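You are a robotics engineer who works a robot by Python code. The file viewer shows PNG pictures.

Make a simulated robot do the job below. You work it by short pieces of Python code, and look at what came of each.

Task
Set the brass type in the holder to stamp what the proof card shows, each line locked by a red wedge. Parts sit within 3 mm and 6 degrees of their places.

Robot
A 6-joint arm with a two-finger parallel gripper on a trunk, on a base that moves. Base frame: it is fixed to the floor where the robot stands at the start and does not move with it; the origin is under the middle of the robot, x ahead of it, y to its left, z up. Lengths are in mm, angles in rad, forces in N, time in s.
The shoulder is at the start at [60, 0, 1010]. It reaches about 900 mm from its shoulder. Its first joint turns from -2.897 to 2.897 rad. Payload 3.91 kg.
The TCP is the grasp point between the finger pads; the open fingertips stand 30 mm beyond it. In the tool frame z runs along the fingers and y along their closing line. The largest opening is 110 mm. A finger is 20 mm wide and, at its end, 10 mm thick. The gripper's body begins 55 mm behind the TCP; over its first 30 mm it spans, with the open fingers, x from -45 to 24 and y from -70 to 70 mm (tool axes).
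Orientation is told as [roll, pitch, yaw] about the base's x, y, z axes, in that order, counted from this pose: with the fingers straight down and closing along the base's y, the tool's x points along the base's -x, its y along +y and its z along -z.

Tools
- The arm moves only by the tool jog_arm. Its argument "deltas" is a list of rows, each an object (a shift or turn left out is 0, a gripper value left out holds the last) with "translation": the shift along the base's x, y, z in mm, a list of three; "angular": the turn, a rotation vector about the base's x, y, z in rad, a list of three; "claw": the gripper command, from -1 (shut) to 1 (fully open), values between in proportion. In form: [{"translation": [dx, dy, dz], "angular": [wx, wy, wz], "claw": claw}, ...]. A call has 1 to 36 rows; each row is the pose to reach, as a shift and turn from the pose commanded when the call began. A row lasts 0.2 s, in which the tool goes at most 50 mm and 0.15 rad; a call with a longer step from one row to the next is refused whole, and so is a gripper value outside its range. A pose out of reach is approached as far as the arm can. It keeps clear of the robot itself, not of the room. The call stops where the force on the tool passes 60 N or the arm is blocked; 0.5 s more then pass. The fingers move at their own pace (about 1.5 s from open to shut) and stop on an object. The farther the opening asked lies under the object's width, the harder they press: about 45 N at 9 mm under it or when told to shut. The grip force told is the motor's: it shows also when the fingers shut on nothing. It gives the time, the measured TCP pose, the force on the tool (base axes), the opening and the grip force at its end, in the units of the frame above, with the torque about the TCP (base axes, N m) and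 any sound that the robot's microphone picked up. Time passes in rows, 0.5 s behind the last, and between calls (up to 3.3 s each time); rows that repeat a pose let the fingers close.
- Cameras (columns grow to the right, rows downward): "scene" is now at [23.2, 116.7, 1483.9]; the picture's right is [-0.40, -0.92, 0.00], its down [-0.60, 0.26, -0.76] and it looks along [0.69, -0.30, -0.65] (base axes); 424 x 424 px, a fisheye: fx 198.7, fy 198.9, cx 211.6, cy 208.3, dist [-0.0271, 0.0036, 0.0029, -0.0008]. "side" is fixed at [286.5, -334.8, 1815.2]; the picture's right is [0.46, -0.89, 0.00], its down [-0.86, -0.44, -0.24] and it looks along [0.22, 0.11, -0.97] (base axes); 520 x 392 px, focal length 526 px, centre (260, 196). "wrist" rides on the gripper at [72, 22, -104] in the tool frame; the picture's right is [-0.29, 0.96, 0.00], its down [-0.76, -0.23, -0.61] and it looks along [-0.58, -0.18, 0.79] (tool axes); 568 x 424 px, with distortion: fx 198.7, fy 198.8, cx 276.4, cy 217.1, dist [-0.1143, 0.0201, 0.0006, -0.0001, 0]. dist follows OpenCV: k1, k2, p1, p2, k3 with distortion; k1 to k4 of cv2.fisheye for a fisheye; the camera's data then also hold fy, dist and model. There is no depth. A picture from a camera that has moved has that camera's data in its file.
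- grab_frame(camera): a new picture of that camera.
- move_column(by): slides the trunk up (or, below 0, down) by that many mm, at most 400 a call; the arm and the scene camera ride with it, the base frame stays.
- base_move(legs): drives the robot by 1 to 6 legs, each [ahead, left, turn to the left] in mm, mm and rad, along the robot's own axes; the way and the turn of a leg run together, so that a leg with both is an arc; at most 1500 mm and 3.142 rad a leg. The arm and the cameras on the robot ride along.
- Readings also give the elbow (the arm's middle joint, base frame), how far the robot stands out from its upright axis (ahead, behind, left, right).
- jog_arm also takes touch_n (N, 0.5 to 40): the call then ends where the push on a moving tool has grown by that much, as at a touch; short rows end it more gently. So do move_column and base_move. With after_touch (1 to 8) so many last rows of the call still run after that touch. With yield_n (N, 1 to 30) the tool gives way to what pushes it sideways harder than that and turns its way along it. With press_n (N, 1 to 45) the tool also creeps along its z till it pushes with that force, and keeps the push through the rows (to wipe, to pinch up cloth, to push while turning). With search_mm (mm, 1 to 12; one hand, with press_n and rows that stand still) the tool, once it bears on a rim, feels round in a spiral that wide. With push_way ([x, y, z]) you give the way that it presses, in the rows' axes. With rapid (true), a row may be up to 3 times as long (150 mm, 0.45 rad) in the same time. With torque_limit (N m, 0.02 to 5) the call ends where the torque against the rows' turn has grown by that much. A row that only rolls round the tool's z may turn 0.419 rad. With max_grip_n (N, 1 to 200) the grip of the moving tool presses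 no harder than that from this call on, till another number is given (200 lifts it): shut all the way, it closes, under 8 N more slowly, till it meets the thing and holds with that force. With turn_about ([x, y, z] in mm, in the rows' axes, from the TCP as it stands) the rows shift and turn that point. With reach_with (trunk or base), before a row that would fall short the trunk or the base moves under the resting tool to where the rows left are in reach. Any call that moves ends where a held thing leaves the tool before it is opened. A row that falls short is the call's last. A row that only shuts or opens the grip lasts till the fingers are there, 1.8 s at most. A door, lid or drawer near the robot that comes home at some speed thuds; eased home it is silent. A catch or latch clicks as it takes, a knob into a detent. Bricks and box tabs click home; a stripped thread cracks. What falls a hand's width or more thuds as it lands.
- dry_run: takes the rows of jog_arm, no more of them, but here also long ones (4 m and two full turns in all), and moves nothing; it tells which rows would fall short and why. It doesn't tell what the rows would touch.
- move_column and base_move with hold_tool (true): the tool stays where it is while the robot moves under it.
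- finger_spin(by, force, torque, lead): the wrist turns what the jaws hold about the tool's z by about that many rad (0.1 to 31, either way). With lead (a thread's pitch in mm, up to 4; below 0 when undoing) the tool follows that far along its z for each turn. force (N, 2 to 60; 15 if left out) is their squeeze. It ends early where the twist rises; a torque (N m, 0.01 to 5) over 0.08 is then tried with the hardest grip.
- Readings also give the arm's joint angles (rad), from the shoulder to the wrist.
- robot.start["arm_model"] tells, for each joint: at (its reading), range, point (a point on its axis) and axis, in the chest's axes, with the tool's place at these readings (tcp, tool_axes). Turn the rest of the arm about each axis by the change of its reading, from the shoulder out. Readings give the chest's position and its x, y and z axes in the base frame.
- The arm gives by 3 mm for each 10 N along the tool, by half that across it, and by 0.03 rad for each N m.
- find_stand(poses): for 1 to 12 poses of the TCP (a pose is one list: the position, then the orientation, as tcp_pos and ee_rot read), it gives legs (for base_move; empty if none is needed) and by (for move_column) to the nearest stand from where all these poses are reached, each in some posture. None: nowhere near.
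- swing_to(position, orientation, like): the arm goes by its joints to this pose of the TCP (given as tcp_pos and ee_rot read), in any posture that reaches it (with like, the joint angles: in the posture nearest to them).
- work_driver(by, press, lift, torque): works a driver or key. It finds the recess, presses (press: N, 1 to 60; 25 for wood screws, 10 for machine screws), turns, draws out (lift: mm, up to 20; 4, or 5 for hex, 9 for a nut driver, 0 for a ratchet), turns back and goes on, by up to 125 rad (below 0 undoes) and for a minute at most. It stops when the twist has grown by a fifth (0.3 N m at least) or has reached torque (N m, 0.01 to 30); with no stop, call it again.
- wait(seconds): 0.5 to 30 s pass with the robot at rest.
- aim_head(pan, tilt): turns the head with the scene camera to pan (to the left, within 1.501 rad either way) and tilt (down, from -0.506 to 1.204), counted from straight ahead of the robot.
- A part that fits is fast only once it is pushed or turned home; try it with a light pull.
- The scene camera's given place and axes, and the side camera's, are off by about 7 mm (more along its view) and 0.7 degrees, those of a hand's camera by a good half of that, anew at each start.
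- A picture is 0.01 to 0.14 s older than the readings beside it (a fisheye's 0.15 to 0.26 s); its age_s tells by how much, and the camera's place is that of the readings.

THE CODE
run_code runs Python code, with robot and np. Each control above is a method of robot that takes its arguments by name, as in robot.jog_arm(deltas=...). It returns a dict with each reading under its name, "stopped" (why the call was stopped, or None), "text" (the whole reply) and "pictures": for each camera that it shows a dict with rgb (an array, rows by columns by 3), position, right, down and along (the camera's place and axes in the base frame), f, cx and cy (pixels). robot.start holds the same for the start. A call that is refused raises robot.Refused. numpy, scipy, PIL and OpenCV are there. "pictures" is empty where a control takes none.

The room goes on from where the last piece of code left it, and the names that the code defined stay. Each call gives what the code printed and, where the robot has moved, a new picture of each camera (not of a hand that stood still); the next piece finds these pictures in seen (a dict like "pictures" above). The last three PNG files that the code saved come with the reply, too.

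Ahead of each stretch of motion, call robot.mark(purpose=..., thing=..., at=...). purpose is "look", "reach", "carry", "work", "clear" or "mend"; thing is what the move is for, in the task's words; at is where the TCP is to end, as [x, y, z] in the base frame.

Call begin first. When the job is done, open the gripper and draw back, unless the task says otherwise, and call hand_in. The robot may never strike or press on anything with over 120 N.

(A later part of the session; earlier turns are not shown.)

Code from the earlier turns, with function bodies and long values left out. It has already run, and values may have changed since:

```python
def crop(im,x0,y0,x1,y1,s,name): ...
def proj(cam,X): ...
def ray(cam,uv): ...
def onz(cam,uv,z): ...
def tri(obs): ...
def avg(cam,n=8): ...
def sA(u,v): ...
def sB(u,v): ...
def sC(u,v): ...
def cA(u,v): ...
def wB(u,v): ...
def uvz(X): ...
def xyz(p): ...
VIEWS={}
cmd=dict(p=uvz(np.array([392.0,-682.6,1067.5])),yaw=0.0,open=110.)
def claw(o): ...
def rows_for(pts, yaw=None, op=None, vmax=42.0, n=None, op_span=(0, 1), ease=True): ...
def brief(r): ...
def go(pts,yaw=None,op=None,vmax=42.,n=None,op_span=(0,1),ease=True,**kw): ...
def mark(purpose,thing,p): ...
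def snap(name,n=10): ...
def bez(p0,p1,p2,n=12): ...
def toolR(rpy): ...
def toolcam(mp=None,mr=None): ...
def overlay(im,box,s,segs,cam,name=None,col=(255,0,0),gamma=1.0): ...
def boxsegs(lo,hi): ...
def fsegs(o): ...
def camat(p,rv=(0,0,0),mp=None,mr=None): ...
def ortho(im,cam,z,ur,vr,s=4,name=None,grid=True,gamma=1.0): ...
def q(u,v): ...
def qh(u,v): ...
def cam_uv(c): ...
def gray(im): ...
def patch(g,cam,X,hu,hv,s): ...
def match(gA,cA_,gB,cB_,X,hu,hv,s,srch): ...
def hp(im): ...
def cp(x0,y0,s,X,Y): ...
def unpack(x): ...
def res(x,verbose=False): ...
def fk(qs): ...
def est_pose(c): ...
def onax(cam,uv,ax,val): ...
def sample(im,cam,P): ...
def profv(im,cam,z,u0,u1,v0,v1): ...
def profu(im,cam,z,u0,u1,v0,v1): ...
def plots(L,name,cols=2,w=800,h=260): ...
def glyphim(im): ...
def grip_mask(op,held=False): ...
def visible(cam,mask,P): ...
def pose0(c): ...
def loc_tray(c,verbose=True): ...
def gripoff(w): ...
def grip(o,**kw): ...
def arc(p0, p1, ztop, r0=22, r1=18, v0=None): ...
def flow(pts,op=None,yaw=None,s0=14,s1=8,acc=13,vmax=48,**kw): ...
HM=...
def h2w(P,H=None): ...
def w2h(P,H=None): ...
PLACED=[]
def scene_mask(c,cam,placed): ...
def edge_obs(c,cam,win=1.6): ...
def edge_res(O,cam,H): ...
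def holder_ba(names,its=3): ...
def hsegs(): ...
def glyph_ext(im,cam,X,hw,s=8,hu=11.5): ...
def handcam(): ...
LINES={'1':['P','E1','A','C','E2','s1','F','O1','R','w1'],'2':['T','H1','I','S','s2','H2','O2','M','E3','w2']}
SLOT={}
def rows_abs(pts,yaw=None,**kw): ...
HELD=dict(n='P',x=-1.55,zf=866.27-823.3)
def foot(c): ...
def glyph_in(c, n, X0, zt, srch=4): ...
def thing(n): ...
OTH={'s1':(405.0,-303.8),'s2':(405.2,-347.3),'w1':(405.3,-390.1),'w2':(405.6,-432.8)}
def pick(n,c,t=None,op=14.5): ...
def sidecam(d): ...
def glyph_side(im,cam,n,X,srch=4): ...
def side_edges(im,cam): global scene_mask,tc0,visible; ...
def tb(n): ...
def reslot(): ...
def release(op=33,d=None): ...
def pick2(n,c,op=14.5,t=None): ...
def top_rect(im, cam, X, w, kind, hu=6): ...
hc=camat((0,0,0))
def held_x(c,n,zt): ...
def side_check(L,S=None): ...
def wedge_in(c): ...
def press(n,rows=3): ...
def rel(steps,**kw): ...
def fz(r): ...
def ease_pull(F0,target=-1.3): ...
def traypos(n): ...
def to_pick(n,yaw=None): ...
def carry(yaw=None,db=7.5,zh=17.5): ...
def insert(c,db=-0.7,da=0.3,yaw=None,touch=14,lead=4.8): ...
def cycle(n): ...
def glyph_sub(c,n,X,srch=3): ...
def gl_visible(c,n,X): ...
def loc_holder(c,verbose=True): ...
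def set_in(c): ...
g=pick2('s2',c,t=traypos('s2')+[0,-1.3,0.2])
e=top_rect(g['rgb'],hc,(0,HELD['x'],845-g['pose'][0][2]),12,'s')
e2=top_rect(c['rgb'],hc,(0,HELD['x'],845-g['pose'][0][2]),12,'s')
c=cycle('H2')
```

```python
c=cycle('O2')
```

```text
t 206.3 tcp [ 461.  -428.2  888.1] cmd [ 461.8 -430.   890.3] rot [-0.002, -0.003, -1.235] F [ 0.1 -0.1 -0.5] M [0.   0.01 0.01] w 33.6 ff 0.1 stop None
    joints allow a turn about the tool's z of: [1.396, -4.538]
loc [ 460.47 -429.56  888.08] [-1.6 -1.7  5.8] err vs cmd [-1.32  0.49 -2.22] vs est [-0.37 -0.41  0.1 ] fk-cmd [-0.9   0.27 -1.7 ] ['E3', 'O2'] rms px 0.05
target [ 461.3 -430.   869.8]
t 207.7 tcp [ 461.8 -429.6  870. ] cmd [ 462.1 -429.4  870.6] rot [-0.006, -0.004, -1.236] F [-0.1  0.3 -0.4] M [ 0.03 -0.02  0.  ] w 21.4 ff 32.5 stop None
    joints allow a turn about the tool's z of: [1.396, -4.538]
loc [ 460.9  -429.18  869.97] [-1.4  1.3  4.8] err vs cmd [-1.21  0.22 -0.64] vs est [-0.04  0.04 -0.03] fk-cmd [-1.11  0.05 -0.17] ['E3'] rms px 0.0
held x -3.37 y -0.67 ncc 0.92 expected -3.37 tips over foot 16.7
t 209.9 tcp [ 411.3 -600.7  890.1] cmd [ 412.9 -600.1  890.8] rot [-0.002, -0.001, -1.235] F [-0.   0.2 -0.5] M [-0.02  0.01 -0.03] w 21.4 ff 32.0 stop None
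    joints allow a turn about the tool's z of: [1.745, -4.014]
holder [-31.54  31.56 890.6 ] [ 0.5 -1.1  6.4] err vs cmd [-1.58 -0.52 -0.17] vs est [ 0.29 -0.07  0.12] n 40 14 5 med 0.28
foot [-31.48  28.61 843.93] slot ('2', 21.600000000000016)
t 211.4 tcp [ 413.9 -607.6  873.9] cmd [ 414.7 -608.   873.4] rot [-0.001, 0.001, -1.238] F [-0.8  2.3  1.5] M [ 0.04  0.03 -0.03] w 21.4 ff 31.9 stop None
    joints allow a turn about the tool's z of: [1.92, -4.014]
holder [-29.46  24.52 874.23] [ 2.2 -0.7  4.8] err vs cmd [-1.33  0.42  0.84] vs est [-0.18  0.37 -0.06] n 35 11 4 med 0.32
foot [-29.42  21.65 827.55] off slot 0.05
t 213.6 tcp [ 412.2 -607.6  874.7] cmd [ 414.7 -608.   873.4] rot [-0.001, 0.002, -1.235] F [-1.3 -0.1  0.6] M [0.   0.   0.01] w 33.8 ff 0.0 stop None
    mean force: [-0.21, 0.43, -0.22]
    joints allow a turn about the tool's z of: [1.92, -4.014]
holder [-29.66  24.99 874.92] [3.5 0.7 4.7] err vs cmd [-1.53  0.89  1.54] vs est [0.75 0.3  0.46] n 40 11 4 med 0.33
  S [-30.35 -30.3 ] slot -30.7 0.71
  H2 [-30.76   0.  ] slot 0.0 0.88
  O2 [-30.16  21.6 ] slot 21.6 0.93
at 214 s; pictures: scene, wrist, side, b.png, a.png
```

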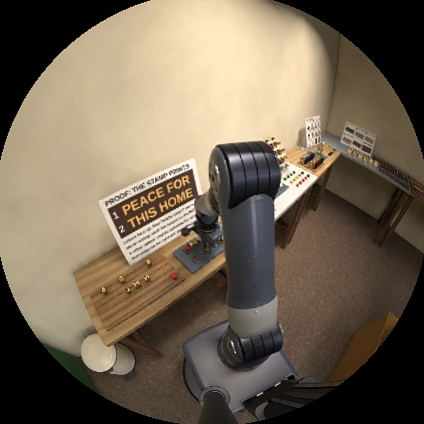

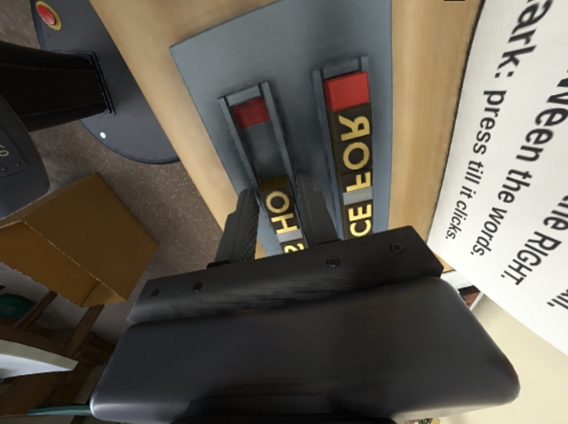

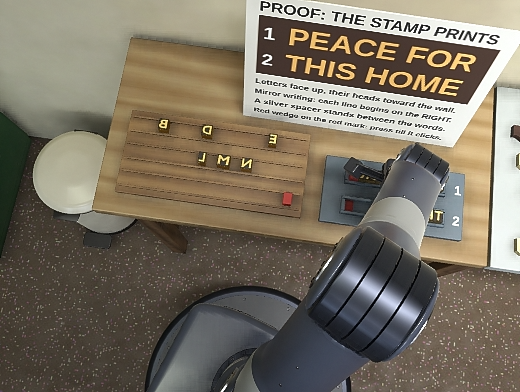

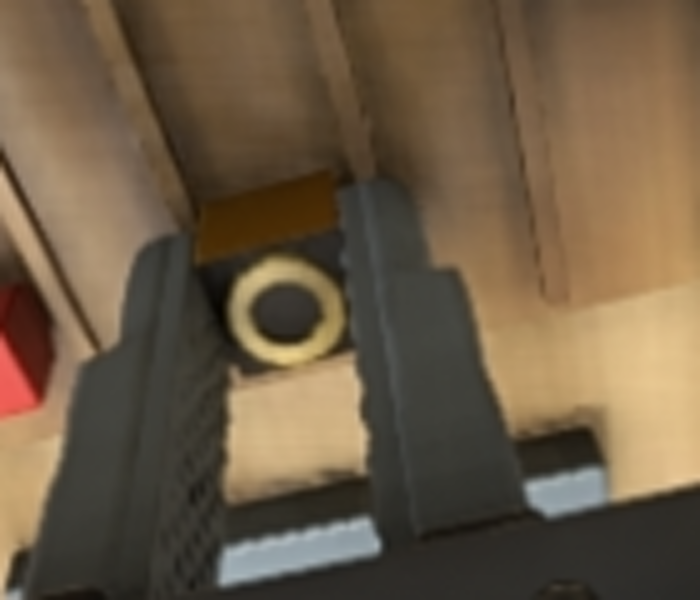

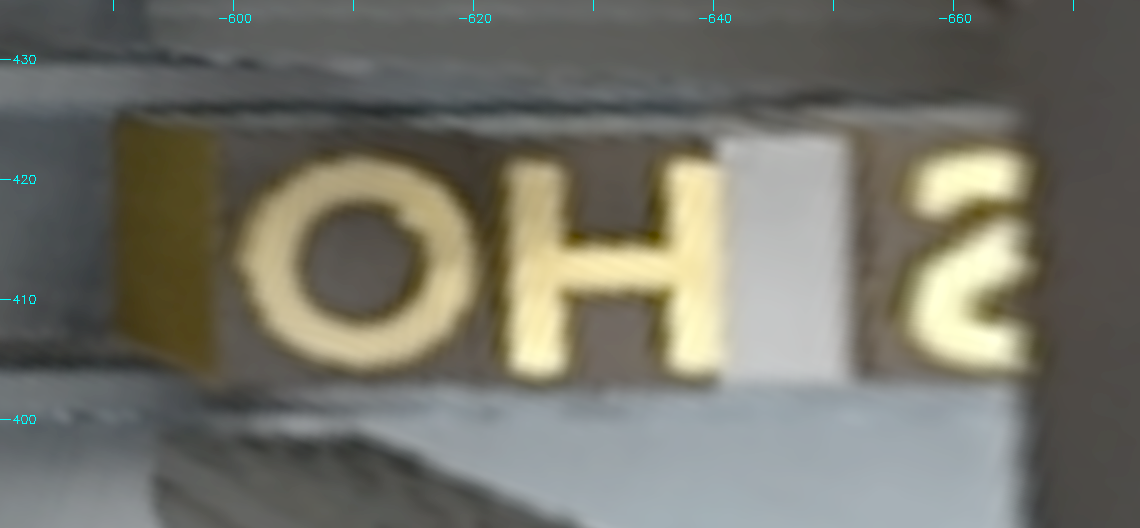

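```python
c=cycle('M')
```

```text
t 216.2 tcp [ 460.  -298.3  889.4] cmd [ 461.3 -300.9  890.3] rot [-0.001, 0.002, -1.235] F [-0.5 -0.8 -0.1] M [ 0.01 -0.    0.01] w 33.8 ff 0.1 stop None
    joints allow a turn about the tool's z of: [1.047, -4.887]
loc [ 459.85 -299.92  889.48] [ 3.  -0.1  7. ] err vs cmd [-1.44  1.01 -0.82] vs est [ 0.16 -0.   -0.02] fk-cmd [-1.24  0.36 -0.42] ['D', 'L', 'M'] rms px 0.04
target [ 460.8 -300.9  869.8]
t 218.2 tcp [ 460.3 -300.9  870.2] cmd [ 461.7 -300.4  870.2] rot [-0.006, -0.001, -1.236] F [ 0.5 -0.4 -0.1] M [ 0.03  0.01 -0.01] w 21.5 ff 35.1 stop None
    joints allow a turn about the tool's z of: [1.047, -4.887]
loc [ 460.48 -300.11  869.69] [0.7 4.4 7.4] err vs cmd [-1.18  0.28 -0.5 ] vs est [ 0.26  0.45 -0.07] fk-cmd [-1.56 -0.36 -0.56] ['D', 'L'] rms px 0.02
held x -2.58 y -0.67 ncc 0.94 expected -2.08 tips over foot 16.4
t 221.4 tcp [ 412.4 -575.3  890.5] cmd [ 412.8 -577.6  890.5] rot [-0.006, -0.001, -1.236] F [ 0.3  0.8 -1.1] M [0.   0.01 0.02] w 21.5 ff 35.9 stop None
    joints allow a turn about the tool's z of: [1.745, -4.189]
holder [-30.5   55.69 890.29] [0.3 2.8 5.7] err vs cmd [-0.55  1.11 -0.21] vs est [ 0.32 -0.5  -0.1 ] n 39 18 3 med 0.3
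foot [-30.63  53.53 843.89] slot ('2', 44.90000000000002)
t 222.9 tcp [ 413.  -584.8  874.2] cmd [ 413.8 -586.   873.1] rot [-0.005, -0.001, -1.236] F [-0.4  0.  -0.5] M [-0.04  0.06 -0.02] w 21.5 ff 35.3 stop None
    joints allow a turn about the tool's z of: [1.745, -4.014]
holder [-29.85  46.84 874.09] [0.2 2.6 4.8] err vs cmd [-0.87  0.71  0.97] vs est [ 0.21 -0.   -0.01] n 38 18 3 med 0.27
foot [-29.97  44.67 827.7 ] off slot -0.23
t 223.7 tcp [ 412.7 -585.2  872.5] cmd [ 413.8 -586.   873.1] rot [-0.006, -0.001, -1.236] F [0.1 0.3 0.3] M [-0.04 -0.01  0.02] w 33.5 ff 0.1 stop None
    mean force: [-0.16, 0.1, -0.06]
    joints allow a turn about the tool's z of: [1.745, -4.014]
holder [-29.86  46.85 873.15] [1.4 4.4 5.2] err vs cmd [-0.88  0.71  0.03] vs est [0.37 0.4  0.64] n 39 18 3 med 0.26
  H2 [-30.55   0.2 ] slot 0.0 0.98
  O2 [-30.16  21.6 ] slot 21.6 0.95
  M [-30.56  44.7 ] slot 44.9 0.92
at 224 s; pictures: scene, wrist, side, b.png, a.png
```

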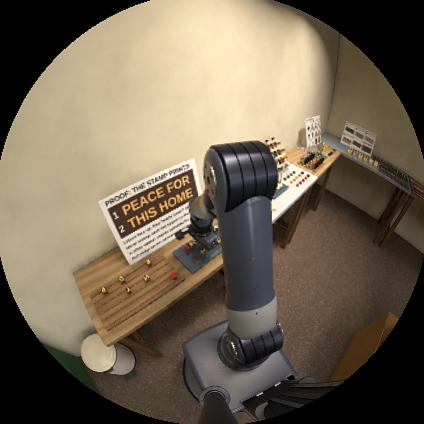

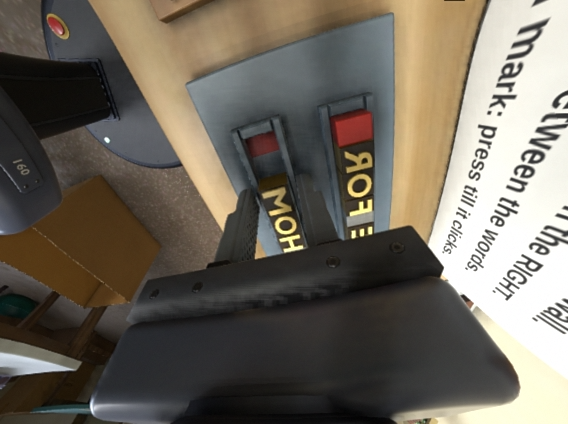

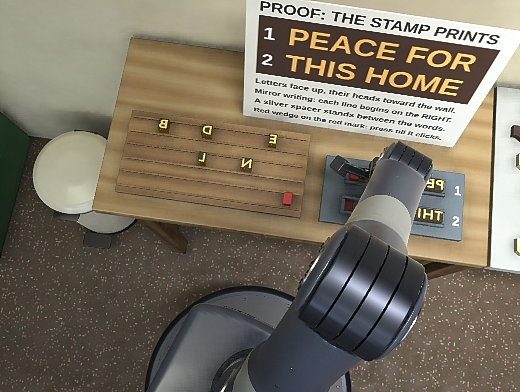

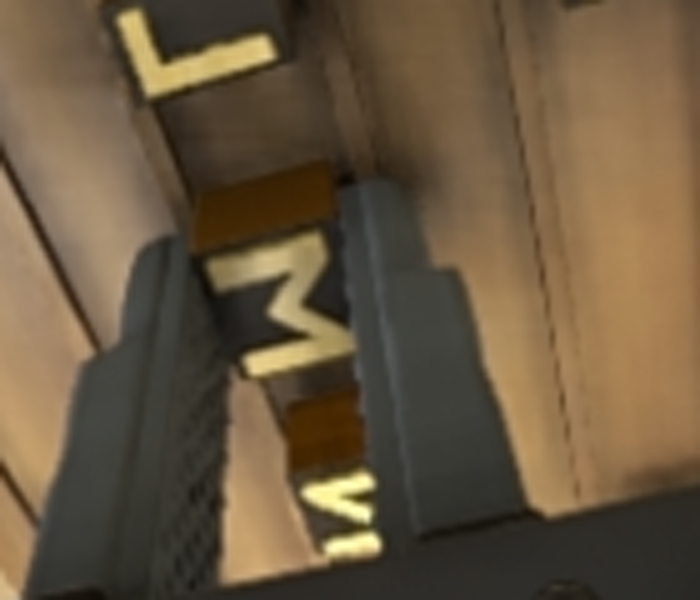

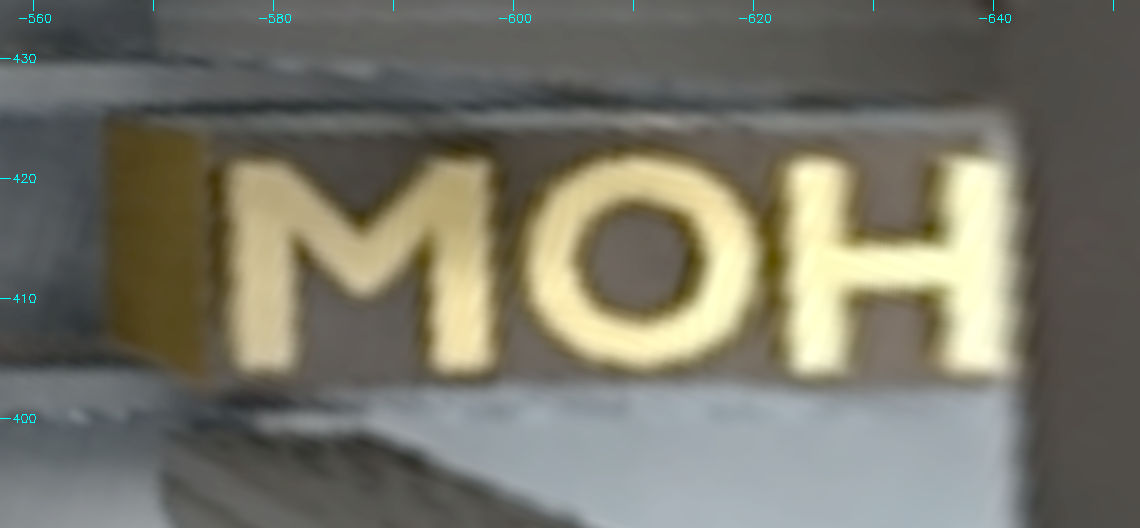

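```python
SLOT['E3']=('2',64.8)
c=cycle('E3')
```

```text
t 226.3 tcp [ 516.8 -385.   892.5] cmd [ 517.6 -383.8  890.3] rot [-0.002, 0.001, -1.233] F [-0.3  0.2  0.3] M [0.02 0.02 0.  ] w 33.5 ff 0.1 stop None
    joints allow a turn about the tool's z of: [1.222, -4.538]
loc [ 516.45 -385.31  892.  ] [ 2.4 -1.7  5.5] err vs cmd [-1.13 -1.48  1.7 ] vs est [-0.21  0.22 -0.33] fk-cmd [-0.81 -2.31  2.33] ['E3', 'L'] rms px 0.04
target [ 517.1 -383.8  869.8]
t 227.8 tcp [ 516.5 -383.8  870.6] cmd [ 517.8 -382.8  869.4] rot [-0.004, -0.001, -1.233] F [ 0.2 -0.1  1. ] M [ 0.02 -0.01 -0.01] w 21.5 ff 31.0 stop None
    joints allow a turn about the tool's z of: [1.222, -4.538]
loc [ 516.29 -383.97  870.53] [2.3 0.4 6.6] err vs cmd [-1.55 -1.2   1.09] vs est [0. 0. 0.] fk-cmd [-1.78 -1.55  1.77] [] rms px None
held x -5.95 y -0.67 ncc 0.87 expected -5.45 tips over foot 17.2
t 230.6 tcp [ 412.3 -553.   889.3] cmd [ 412.6 -554.3  891.3] rot [-0.004, -0.001, -1.233] F [ 0.1 -0.6 -0.6] M [ 0.02  0.02 -0.01] w 21.5 ff 30.9 stop None
    joints allow a turn about the tool's z of: [1.745, -4.189]
holder [-30.65  77.06 890.09] [0.7 2.5 6.6] err vs cmd [-0.69 -0.79 -1.24] vs est [ 0.27 -1.58  0.29] n 17 3 3 med 0.27
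foot [-30.76  71.54 842.86] slot ('2', 64.8)
t 232.2 tcp [ 412.6 -560.1  874.4] cmd [ 413.8 -562.2  874.3] rot [-0.002, -0.001, -1.233] F [2.4 0.6 1. ] M [-0.01 -0.05  0.02] w 21.5 ff 31.6 stop None
    joints allow a turn about the tool's z of: [1.745, -4.189]
holder [-30.1   69.2  874.22] [1.3 0.5 5.7] err vs cmd [-1.24 -0.76 -0.05] vs est [ 0.36 -2.03 -0.07] n 18 4 2 med 0.21
foot [-30.12  63.71 826.98] off slot -1.09
t 232.8 tcp [ 411.  -559.4  874.4] cmd [ 413.8 -562.2  874.3] rot [-0.004, -0.001, -1.233] F [ 0.6 -0.1  0.1] M [ 0.02 -0.02 -0.01] w 33.5 ff 0.2 stop None
    mean force: [0.74, 0.21, 0.35]
    joints allow a turn about the tool's z of: [1.745, -4.189]
holder [-31.19  70.93 873.72] [0.  1.  6.8] err vs cmd [-2.34  0.96 -0.54] vs est [ 0.48 -0.32 -0.55] n 14 3 2 med 0.27
  H2 [-32.35   0.41] slot 0.0 0.26
  O2 [-30.16  21.6 ] slot 21.6 0.9
  M [-30.56  44.5 ] slot 44.9 0.94
  E3 [-30.75  65.6 ] slot 64.8 0.88
at 233 s; pictures: scene, wrist, side, b.png, a.png
```

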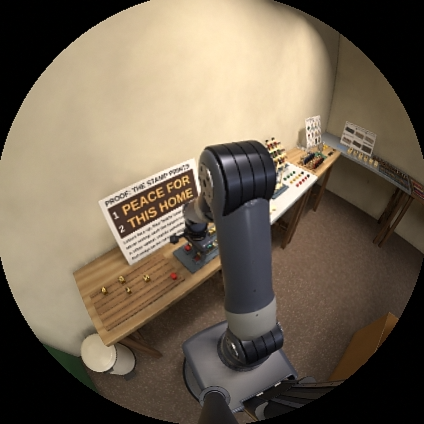

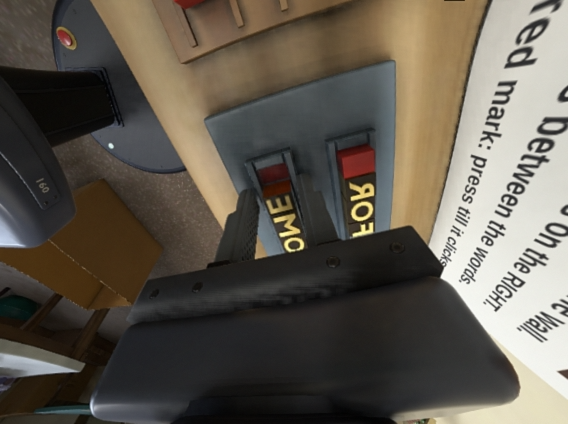

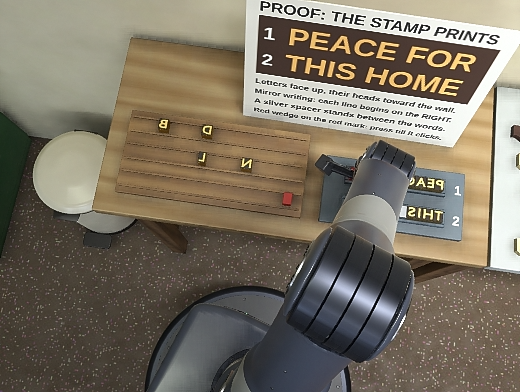

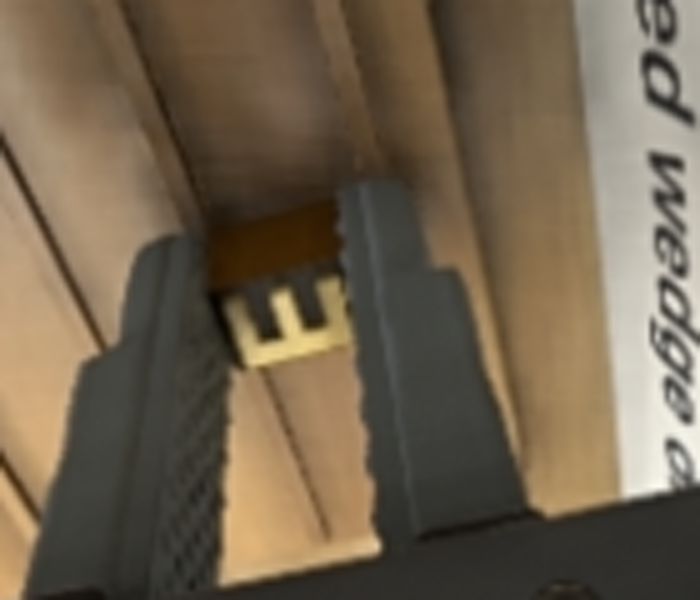

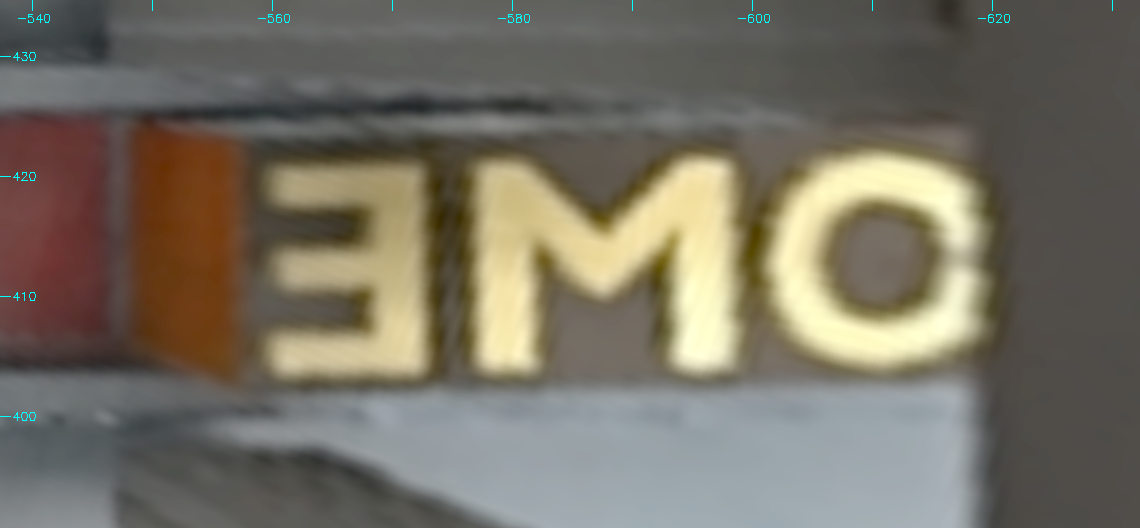

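```python
c=to_pick('w2')
e=top_rect(c['rgb'],c['cam'],np.r_[OTH['w2'],845.2],16,'w'); print(e.round(2))
assert abs((e[0]+e[1])/2-OTH['w2'][1])<1.5 and abs((e[2]+e[3])/2-OTH['w2'][0])<1.5
OTH['w2']=((e[2]+e[3])/2+0.3,(e[0]+e[1])/2)
g=pick2('w2',c,op=5,t=traypos('w2')+[0,-1.8,0.2])
e=top_rect(g['rgb'],hc,(0,HELD['x'],845.2-g['pose'][0][2]),16,'w'); print(e.round(2))
crop(g['rgb'],220,140,360,260,6,'b.png')
assert 20.0<g['read']['grip_width']<22.5 and -14.5<e[1]<-10 and HELD['zf']>46.3
HELD['x']=e[0]-7.7; SLOT['w2']=('2',81.7)
c=carry(db=3.5,zh=18.0)
print(top_rect(c['rgb'],hc,(0,HELD['x'],845.2-g['pose'][0][2]),16,'w').round(2))
overlay(c['rgb'],(190,90,410,260),6,hsegs(),c['cam'],'a.png',gamma=0.6)
```

```text
t 234.6 tcp [ 404.3 -426.6  889.6] cmd [ 406.1 -427.   891.3] rot [-0.005, -0.001, -1.239] F [-0.4  0.8 -0.3] M [-0.01  0.    0.  ] w 33.5 ff 0.0 stop None
    joints allow a turn about the tool's z of: [1.396, -4.538]
loc [ 404.94 -426.42  889.99] [-0.7  0.2  5.2] err vs cmd [-1.16  0.63 -1.31] vs est [0. 0. 0.] fk-cmd [-1.09  0.22 -0.46] [] rms px None
target [ 405.6 -427.   870.8]
[-425.2 -439.7  416.3  396. ]
t 236.0 tcp [ 406.9 -427.9  871. ] cmd [ 407.2 -427.9  871.5] rot [-0.005, -0.002, -1.236] F [-0.4  0.  -0.3] M [0.   0.   0.01] w 20.6 ff 45.0 stop None
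    joints allow a turn about the tool's z of: [1.396, -4.538]
loc [ 406.81 -427.87  870.66] [-0.6  2.2  6.2] err vs cmd [-0.4   0.   -0.88] vs est [0. 0. 0.] fk-cmd [-0.54 -0.37 -0.42] [] rms px None
held (expected) {'n': 'w2', 'x': np.float64(-4.577084734504922), 'zf': np.float64(47.35953575427436)}
[  2.42 -12.08   8.9  -10.6 ]
t 237.8 tcp [ 409.1 -540.8  890.4] cmd [ 412.6 -541.7  892. ] rot [-0.005, -0.001, -1.236] F [-0.1  0.3 -0.3] M [ 0.01 -0.    0.01] w 20.6 ff 44.5 stop None
    joints allow a turn about the tool's z of: [1.745, -4.189]
holder [-32.96  91.67 890.5 ] [0.7 3.7 6.1] err vs cmd [-3.02  1.17 -1.46] vs est [ 0.06 -0.13  0.3 ] n 12 0 2 med 0.13
foot [-33.13  86.42 843.13] slot ('2', 81.7)
[  2.32 -15.78   8.7  -10.6 ]
at 238 s; pictures: scene, wrist, side, b.png, a.png
```

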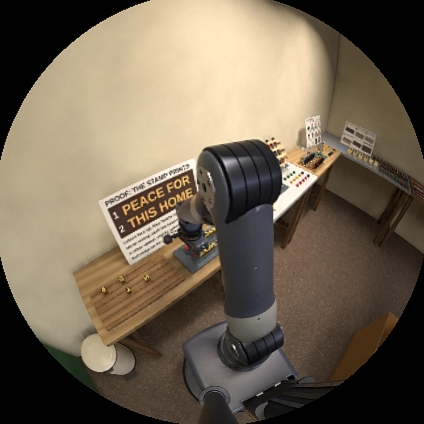

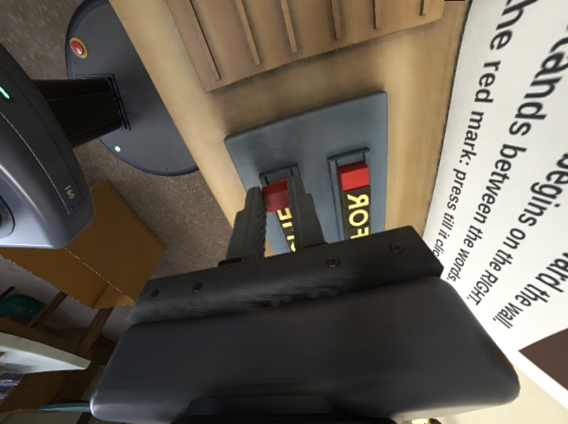

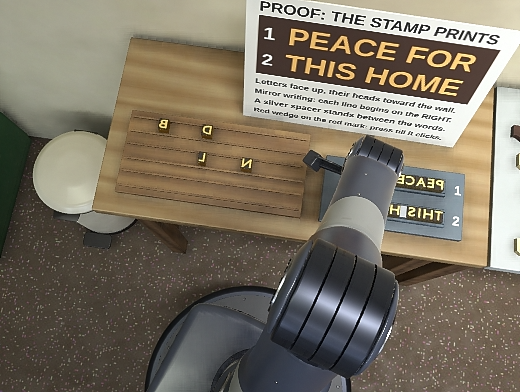

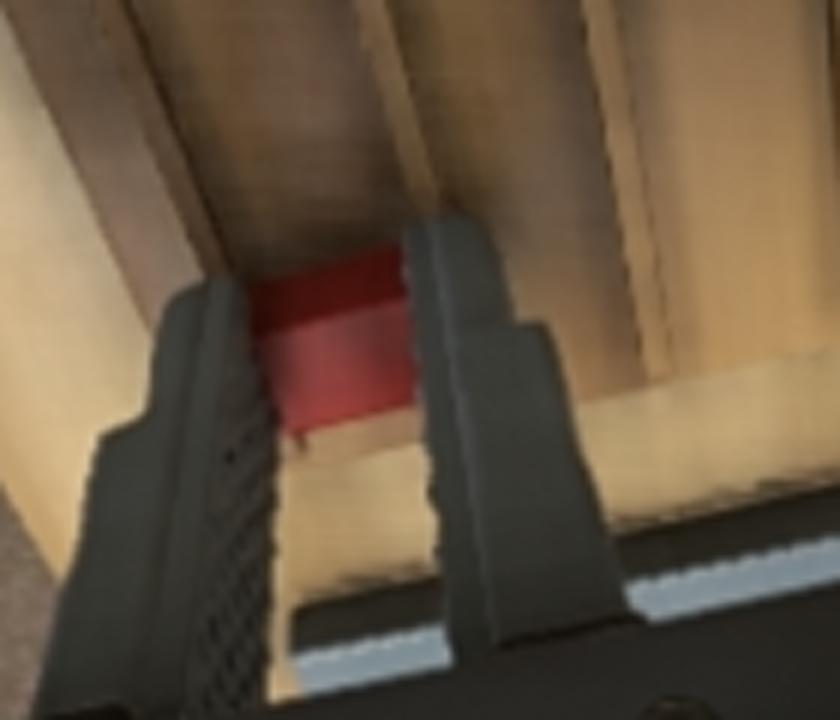

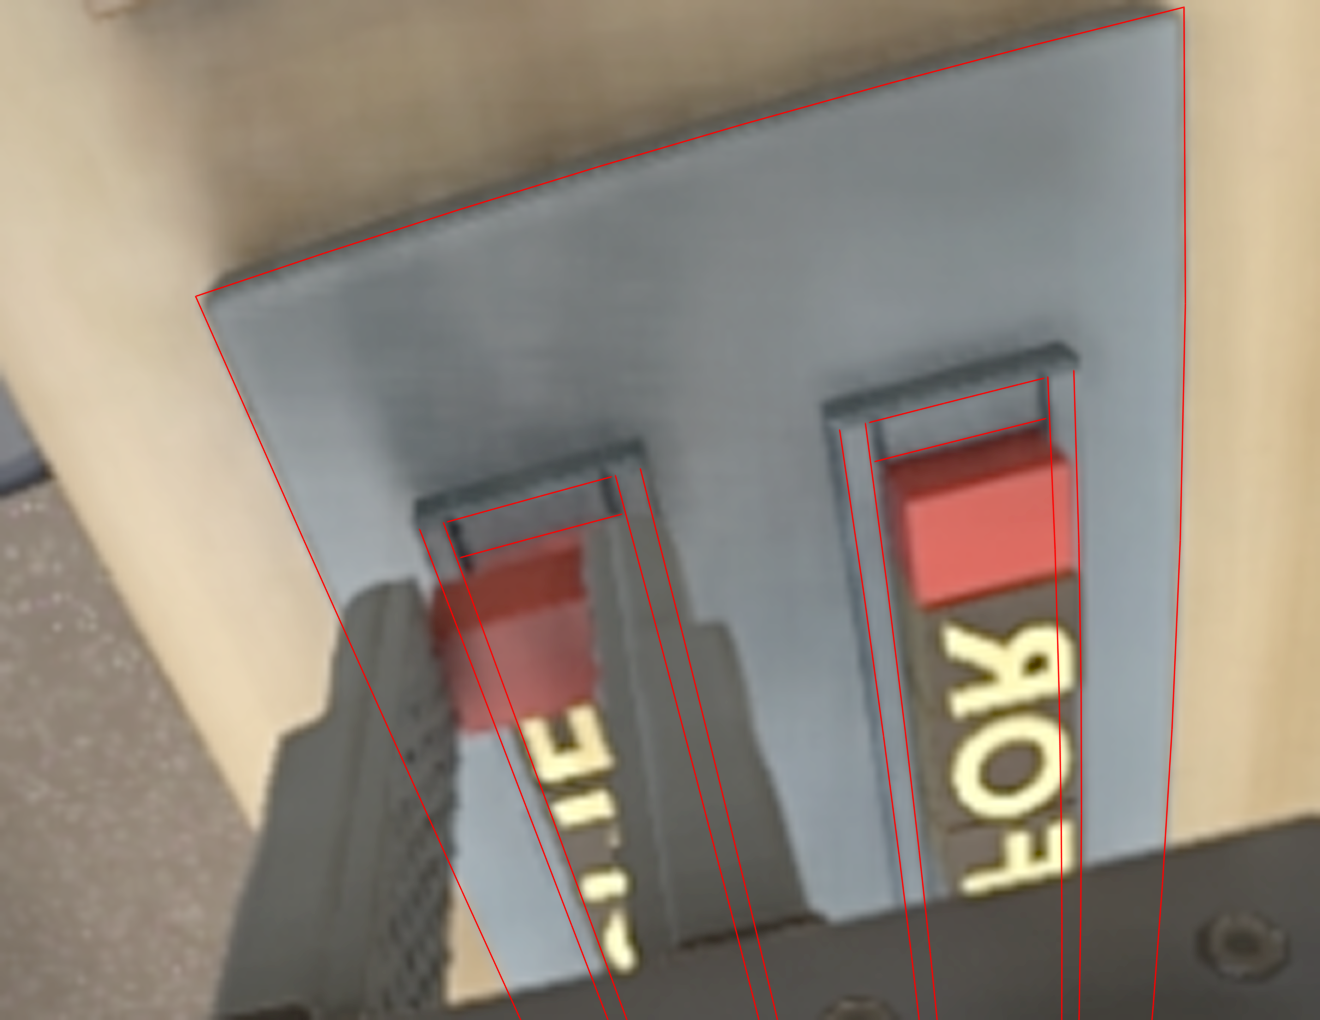

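```python
f=foot(c); d=h2w([HM['c2']+0.1,81.9,842.6])-h2w(f)+[-0.5,0.3,0]
r=rel([tuple(d*0.5),tuple(d*0.9),tuple(d)],touch_n=8)
c=snap('w2_c2'); loc_holder(c); print('foot',foot(c).round(2))
plots([(profv(c['rgb'],c['cam'],839.2,467,479,-550,-526),'L1 wall; model outer edge %.2f'%h2w([HM['c1'],HM['l1']+HM['ew'],0])[1]),(profv(c['rgb'],c['cam'],839.2,406,418,-550,-526),'L2 wall; model %.2f'%h2w([HM['c2'],HM['l2']+HM['ew'],0])[1]),
 (profv(VIEWS['w1_c']['rgb'],VIEWS['w1_c']['cam'],839.2,467,479,-550,-526),'w1_c L1'),(profv(VIEWS['w1_c']['rgb'],VIEWS['w1_c']['cam'],839.2,406,418,-550,-526),'w1_c L2')],'b.png')
overlay(c['rgb'],(190,90,410,260),6,hsegs(),c['cam'],'a.png',gamma=0.6)
```

```text
t 238.8 tcp [ 412.5 -544.8  889.9] cmd [ 415.4 -545.9  891.4] rot [-0.005, -0.001, -1.236] F [0.3 0.1 0.8] M [0.02 0.03 0.02] w 20.6 ff 44.5 stop None
    joints allow a turn about the tool's z of: [1.745, -4.189]
holder [-29.43  86.84 890.88] [0.7 3.6 6.3] err vs cmd [-2.26  0.57 -0.55] vs est [ 0.3  -0.28  0.61] n 13 0 2 med 0.24
foot [-29.59  81.6  843.52]
at 239 s; pictures: scene, wrist, side, b.png, a.png
```

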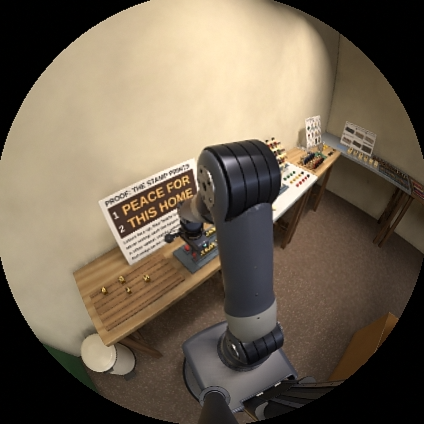

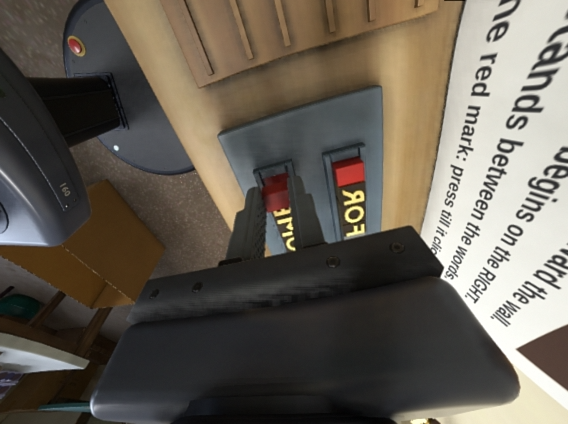

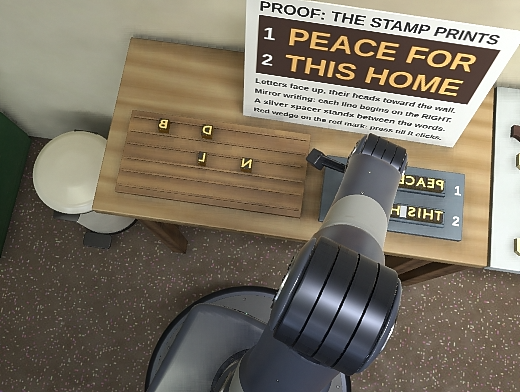

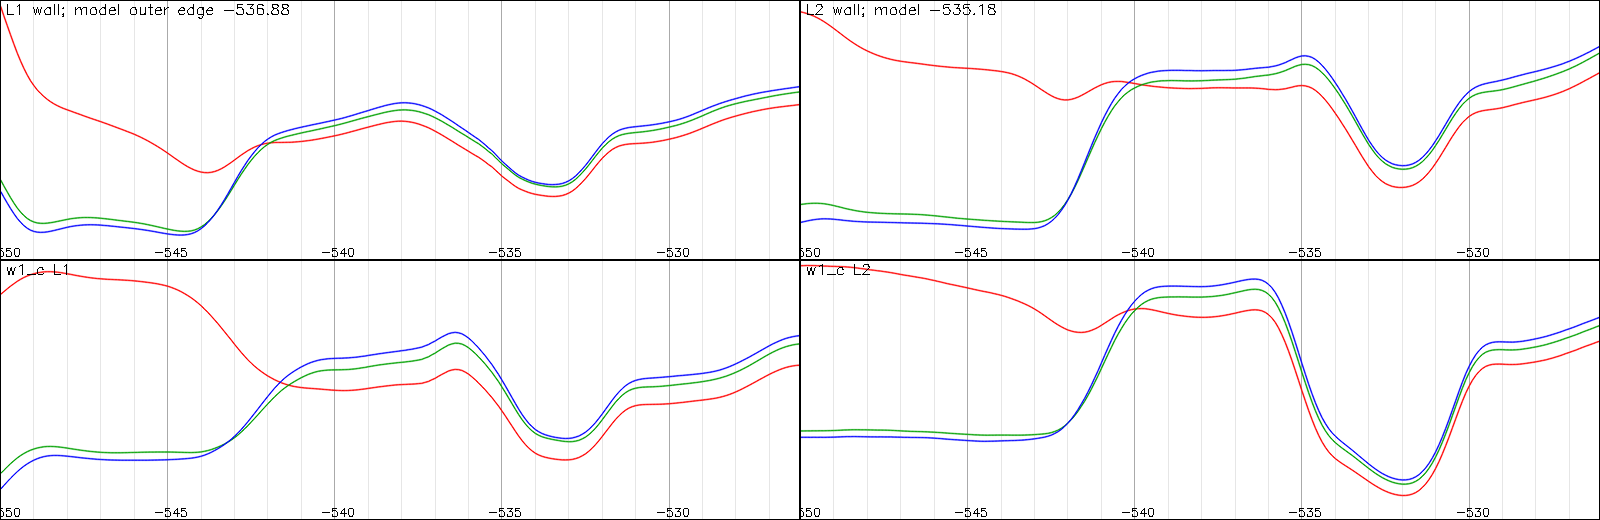

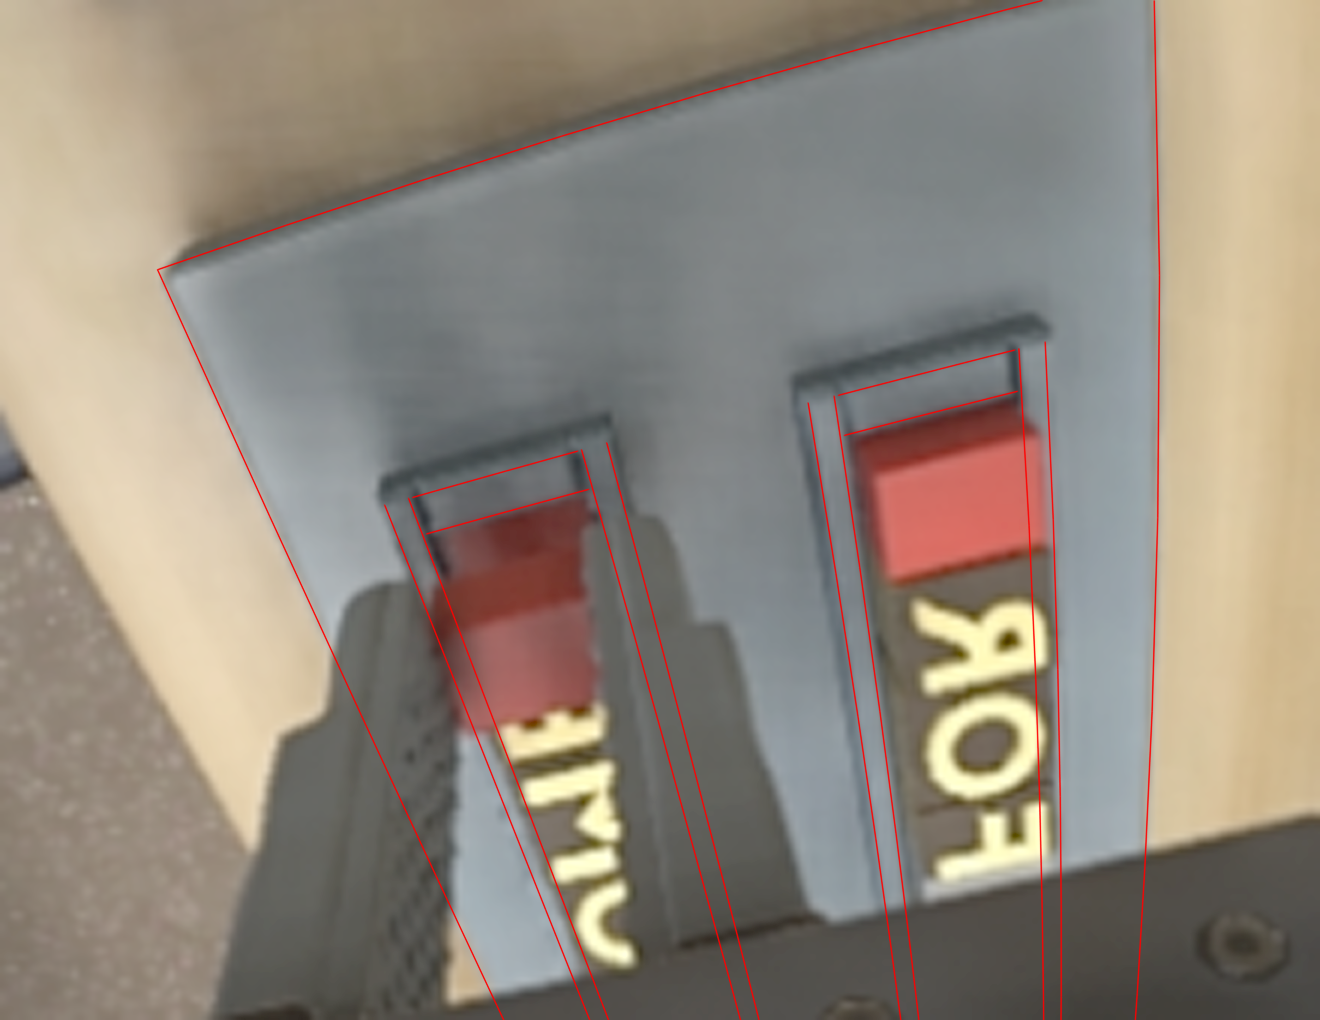

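```python
r=rel([(-0.4,0,-4),(-0.6,0,-8),(-0.7,0,-11.5),(-0.7,0,-14),(-0.7,0,-15.6)],touch_n=10)
c=snap('w2_i'); loc_holder(c); f=foot(c); print('foot',f.round(2))
assert f[2]<831 and abs(f[1]-81.7)<1.2 and abs(f[0]-HM['c2'])<1.2
mark('work','red wedge',c['pose'][0]-[0,0,1.2])
r=press(26,rows=5)
c=snap('w2_p'); loc_holder(c); print('foot',foot(c).round(2))
print(top_rect(c['rgb'],hc,(0,HELD['x'],845.2-g['pose'][0][2]),16,'w').round(2))
overlay(c['rgb'],(190,90,410,260),6,[],c['cam'],'a.png',gamma=0.6)
```

```text
t 240.0 tcp [ 413.6 -543.9  876.5] cmd [ 414.7 -545.9  875.8] rot [-0.006, -0.001, -1.236] F [1.1 0.2 1.1] M [ 0.02 -0.04 -0.03] w 20.6 ff 45.3 stop None
    joints allow a turn about the tool's z of: [1.745, -4.189]
holder [-29.18  86.71 876.29] [0.8 3.5 7.1] err vs cmd [-1.31  0.44  0.47] vs est [ 0.24 -0.81  0.19] n 11 0 1 med 0.07
foot [-29.34  81.47 828.93]
t 241.2 tcp [ 413.1 -545.1  876.3] cmd [ 414.7 -545.9  875.8] rot [-0.006, -0.002, -1.236] F [-4.5  0.2 24.8] M [0.02 0.21 0.04] w 20.6 ff 45.0 stop None
    mean force: [-3.56, -0.66, 20.45]
    joints allow a turn about the tool's z of: [1.745, -4.189]
    heard: snap
holder [-29.49  86.89 875.22] [-0.8  5.1  7.9] err vs cmd [-1.62  0.62 -0.61] vs est [-0.37 -0.1   0.29] n 11 0 1 med 0.07
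foot [-29.72  81.57 827.86]
[  2.42 -13.48   8.8  -10.6 ]
at 241 s; pictures: scene, wrist, side, a.png
```

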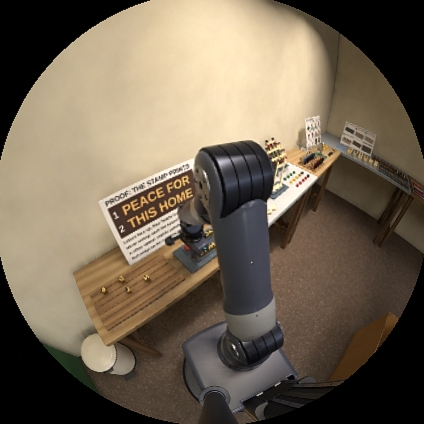

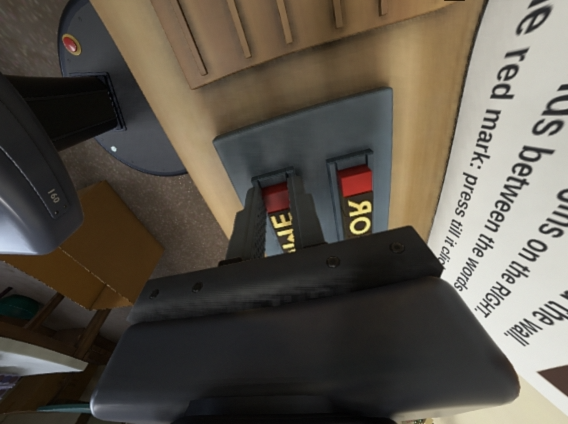

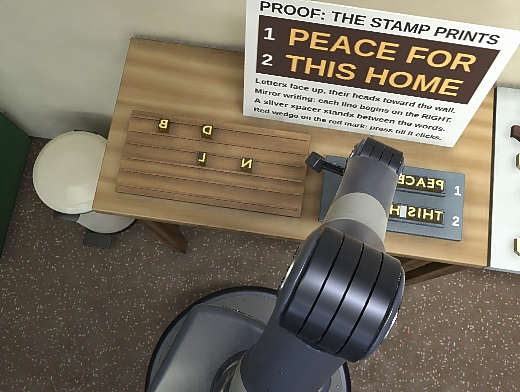

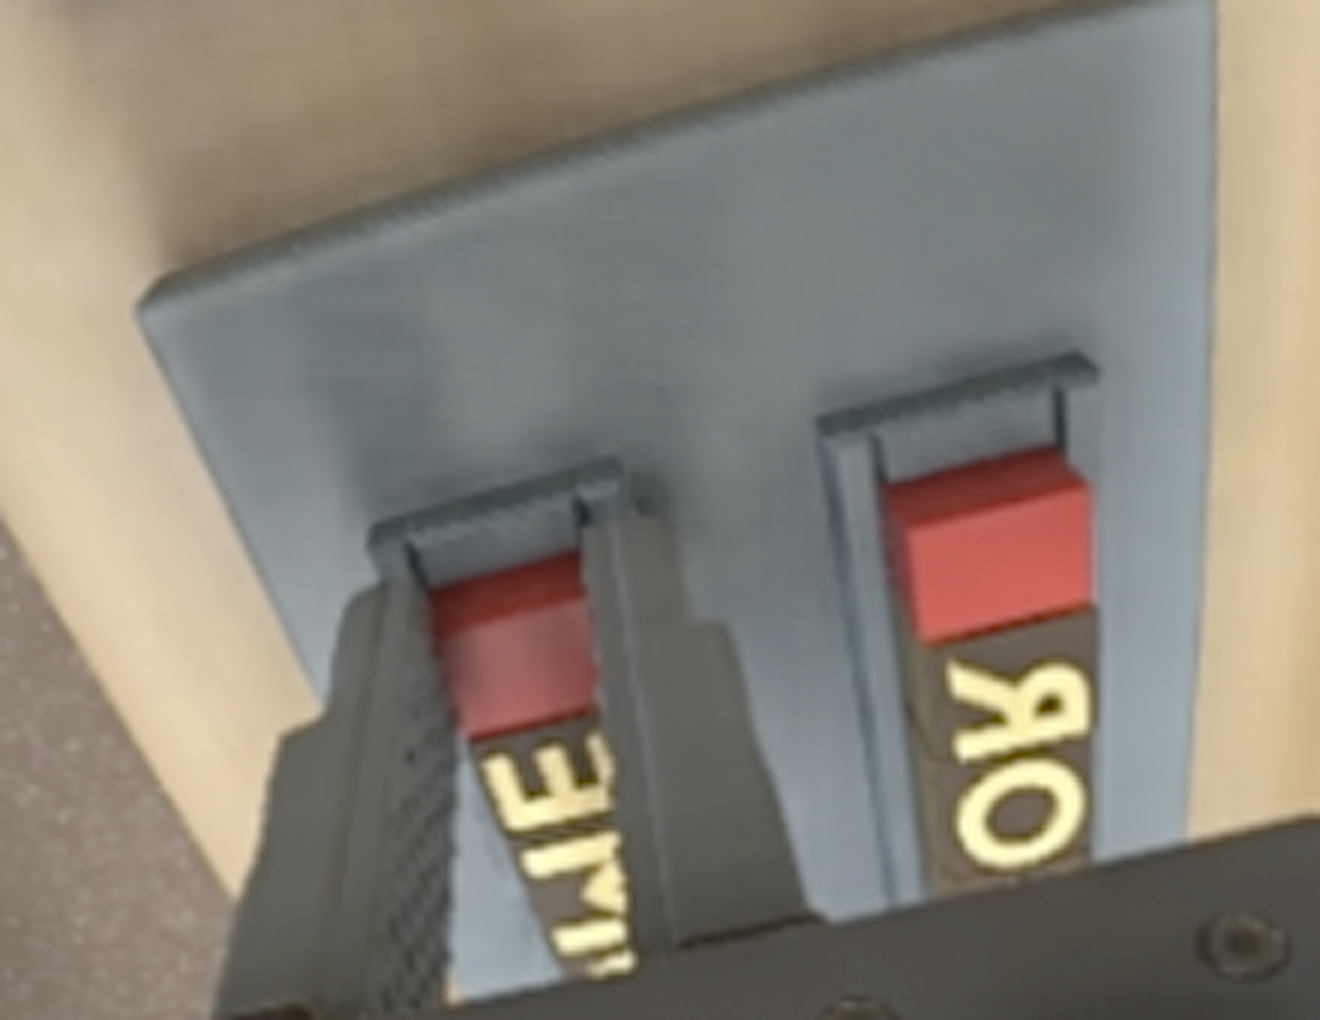

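```python
mark('work','red wedge',c['pose'][0])
r=ease_pull(24.8)
c=snap('w2_pull'); loc_holder(c); print('foot',foot(c).round(2))
```

```text
t 242.1 tcp [ 413.2 -545.1  876.3] cmd [ 414.7 -545.9  882.9] rot [-0.007, -0.002, -1.233] F [-2.1 -0.8  5.5] M [0.   0.1  0.02] w 20.6 ff 44.6 stop None
    joints allow a turn about the tool's z of: [1.745, -4.189]
t 242.8 tcp [ 414.7 -545.1  874.9] cmd [ 414.7 -545.9  885. ] rot [-0.007, 0.0, -1.235] F [-2.5 -0.4  0.9] M [0.05 0.07 0.04] w 20.6 ff 45.0 stop None
    joints allow a turn about the tool's z of: [1.745, -4.189]
    heard: pop
holder [-29.05  86.75 875.17] [0.4 4.9 7. ] err vs cmd [-1.17  0.49 -9.82] vs est [-0.39 -0.1   0.14] n 11 0 1 med 0.16
foot [-29.27  81.5  827.81]
at 243 s; pictures: scene, wrist, side
```

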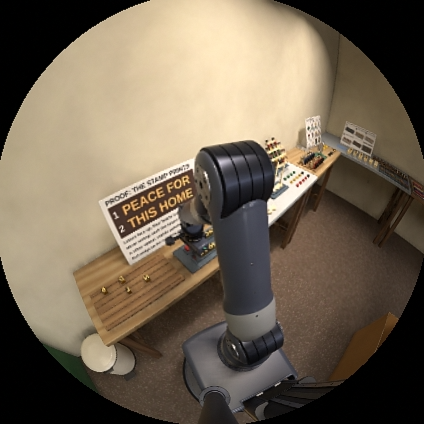

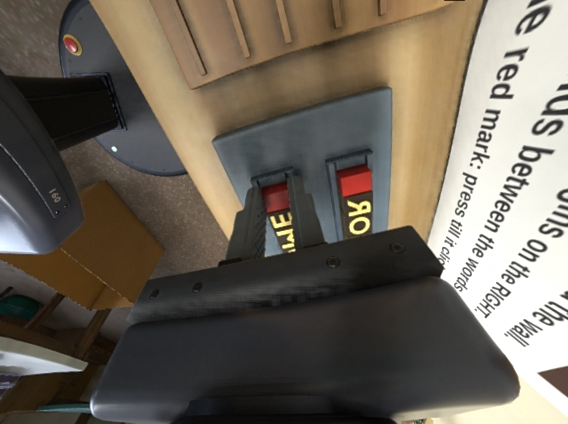

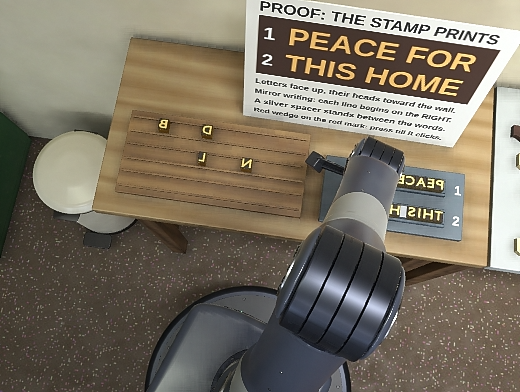

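```python
cmd['p'][2]=875.3
mark('mend','red wedge',c['pose'][0])
r=rel([(-0.4,0,6),(-0.9,0,12),(-0.9,0,7),(-0.9,0,3),(-0.9,0,0.6)],touch_n=10)
c=snap('w2_i2'); loc_holder(c); f=foot(c); print('foot',f.round(2))
assert f[2]<831 and abs(f[1]-81.7)<1.2 and abs(f[0]-HM['c2'])<1.2
mark('work','red wedge',c['pose'][0]-[0,0,1.2])
r=press(28,rows=5)
c=snap('w2_p2'); loc_holder(c); print('foot',foot(c).round(2))
assert 'snap' in r['text']
d=(r['wrist_force'][2]-7)/2.65
r=rel([(0,0,d*0.55),(0,0,d*0.9),(0,0,d),(0,0,d),(0,0,d)])
```

```text
t 244.2 tcp [ 414.1 -544.7  876.5] cmd [ 413.8 -545.9  875.9] rot [-0.003, -0.001, -1.237] F [-0.1  2.2  1.5] M [0.04 0.03 0.  ] w 20.6 ff 45.0 stop None
    joints allow a turn about the tool's z of: [1.745, -4.189]
holder [-29.12  86.37 876.25] [0.8 3.5 7.1] err vs cmd [-0.34  0.1   0.35] vs est [ 0.   -0.51  0.15] n 11 0 1 med 0.06
foot [-29.28  81.13 828.88]
t 245.4 tcp [ 414.  -544.6  874.9] cmd [ 413.8 -545.9  875.9] rot [-0.006, -0.004, -1.238] F [-3.6  1.6 27.4] M [-0.02  0.29  0.05] w 20.6 ff 44.7 stop None
    mean force: [-2.78, 0.39, 21.94]
    joints allow a turn about the tool's z of: [1.745, -4.189]
    heard: snap
holder [-29.54  86.94 875.15] [-2.8  3.8  6.4] err vs cmd [-0.77  0.67 -0.75] vs est [-1.1  -0.05  0.77] n 11 0 1 med 0.11
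foot [-29.72  81.53 827.81]
t 246.5 tcp [ 414.  -544.6  874.9] cmd [ 413.8 -545.9  883.6] rot [-0.006, -0.002, -1.238] F [0.7 3.  5.7] M [-0.01  0.08  0.02] w 20.6 ff 44.8 stop None
    mean force: [-1.01, 2.29, 5.78]
    joints allow a turn about the tool's z of: [1.745, -4.189]
at 247 s; pictures: scene, wrist, side
```

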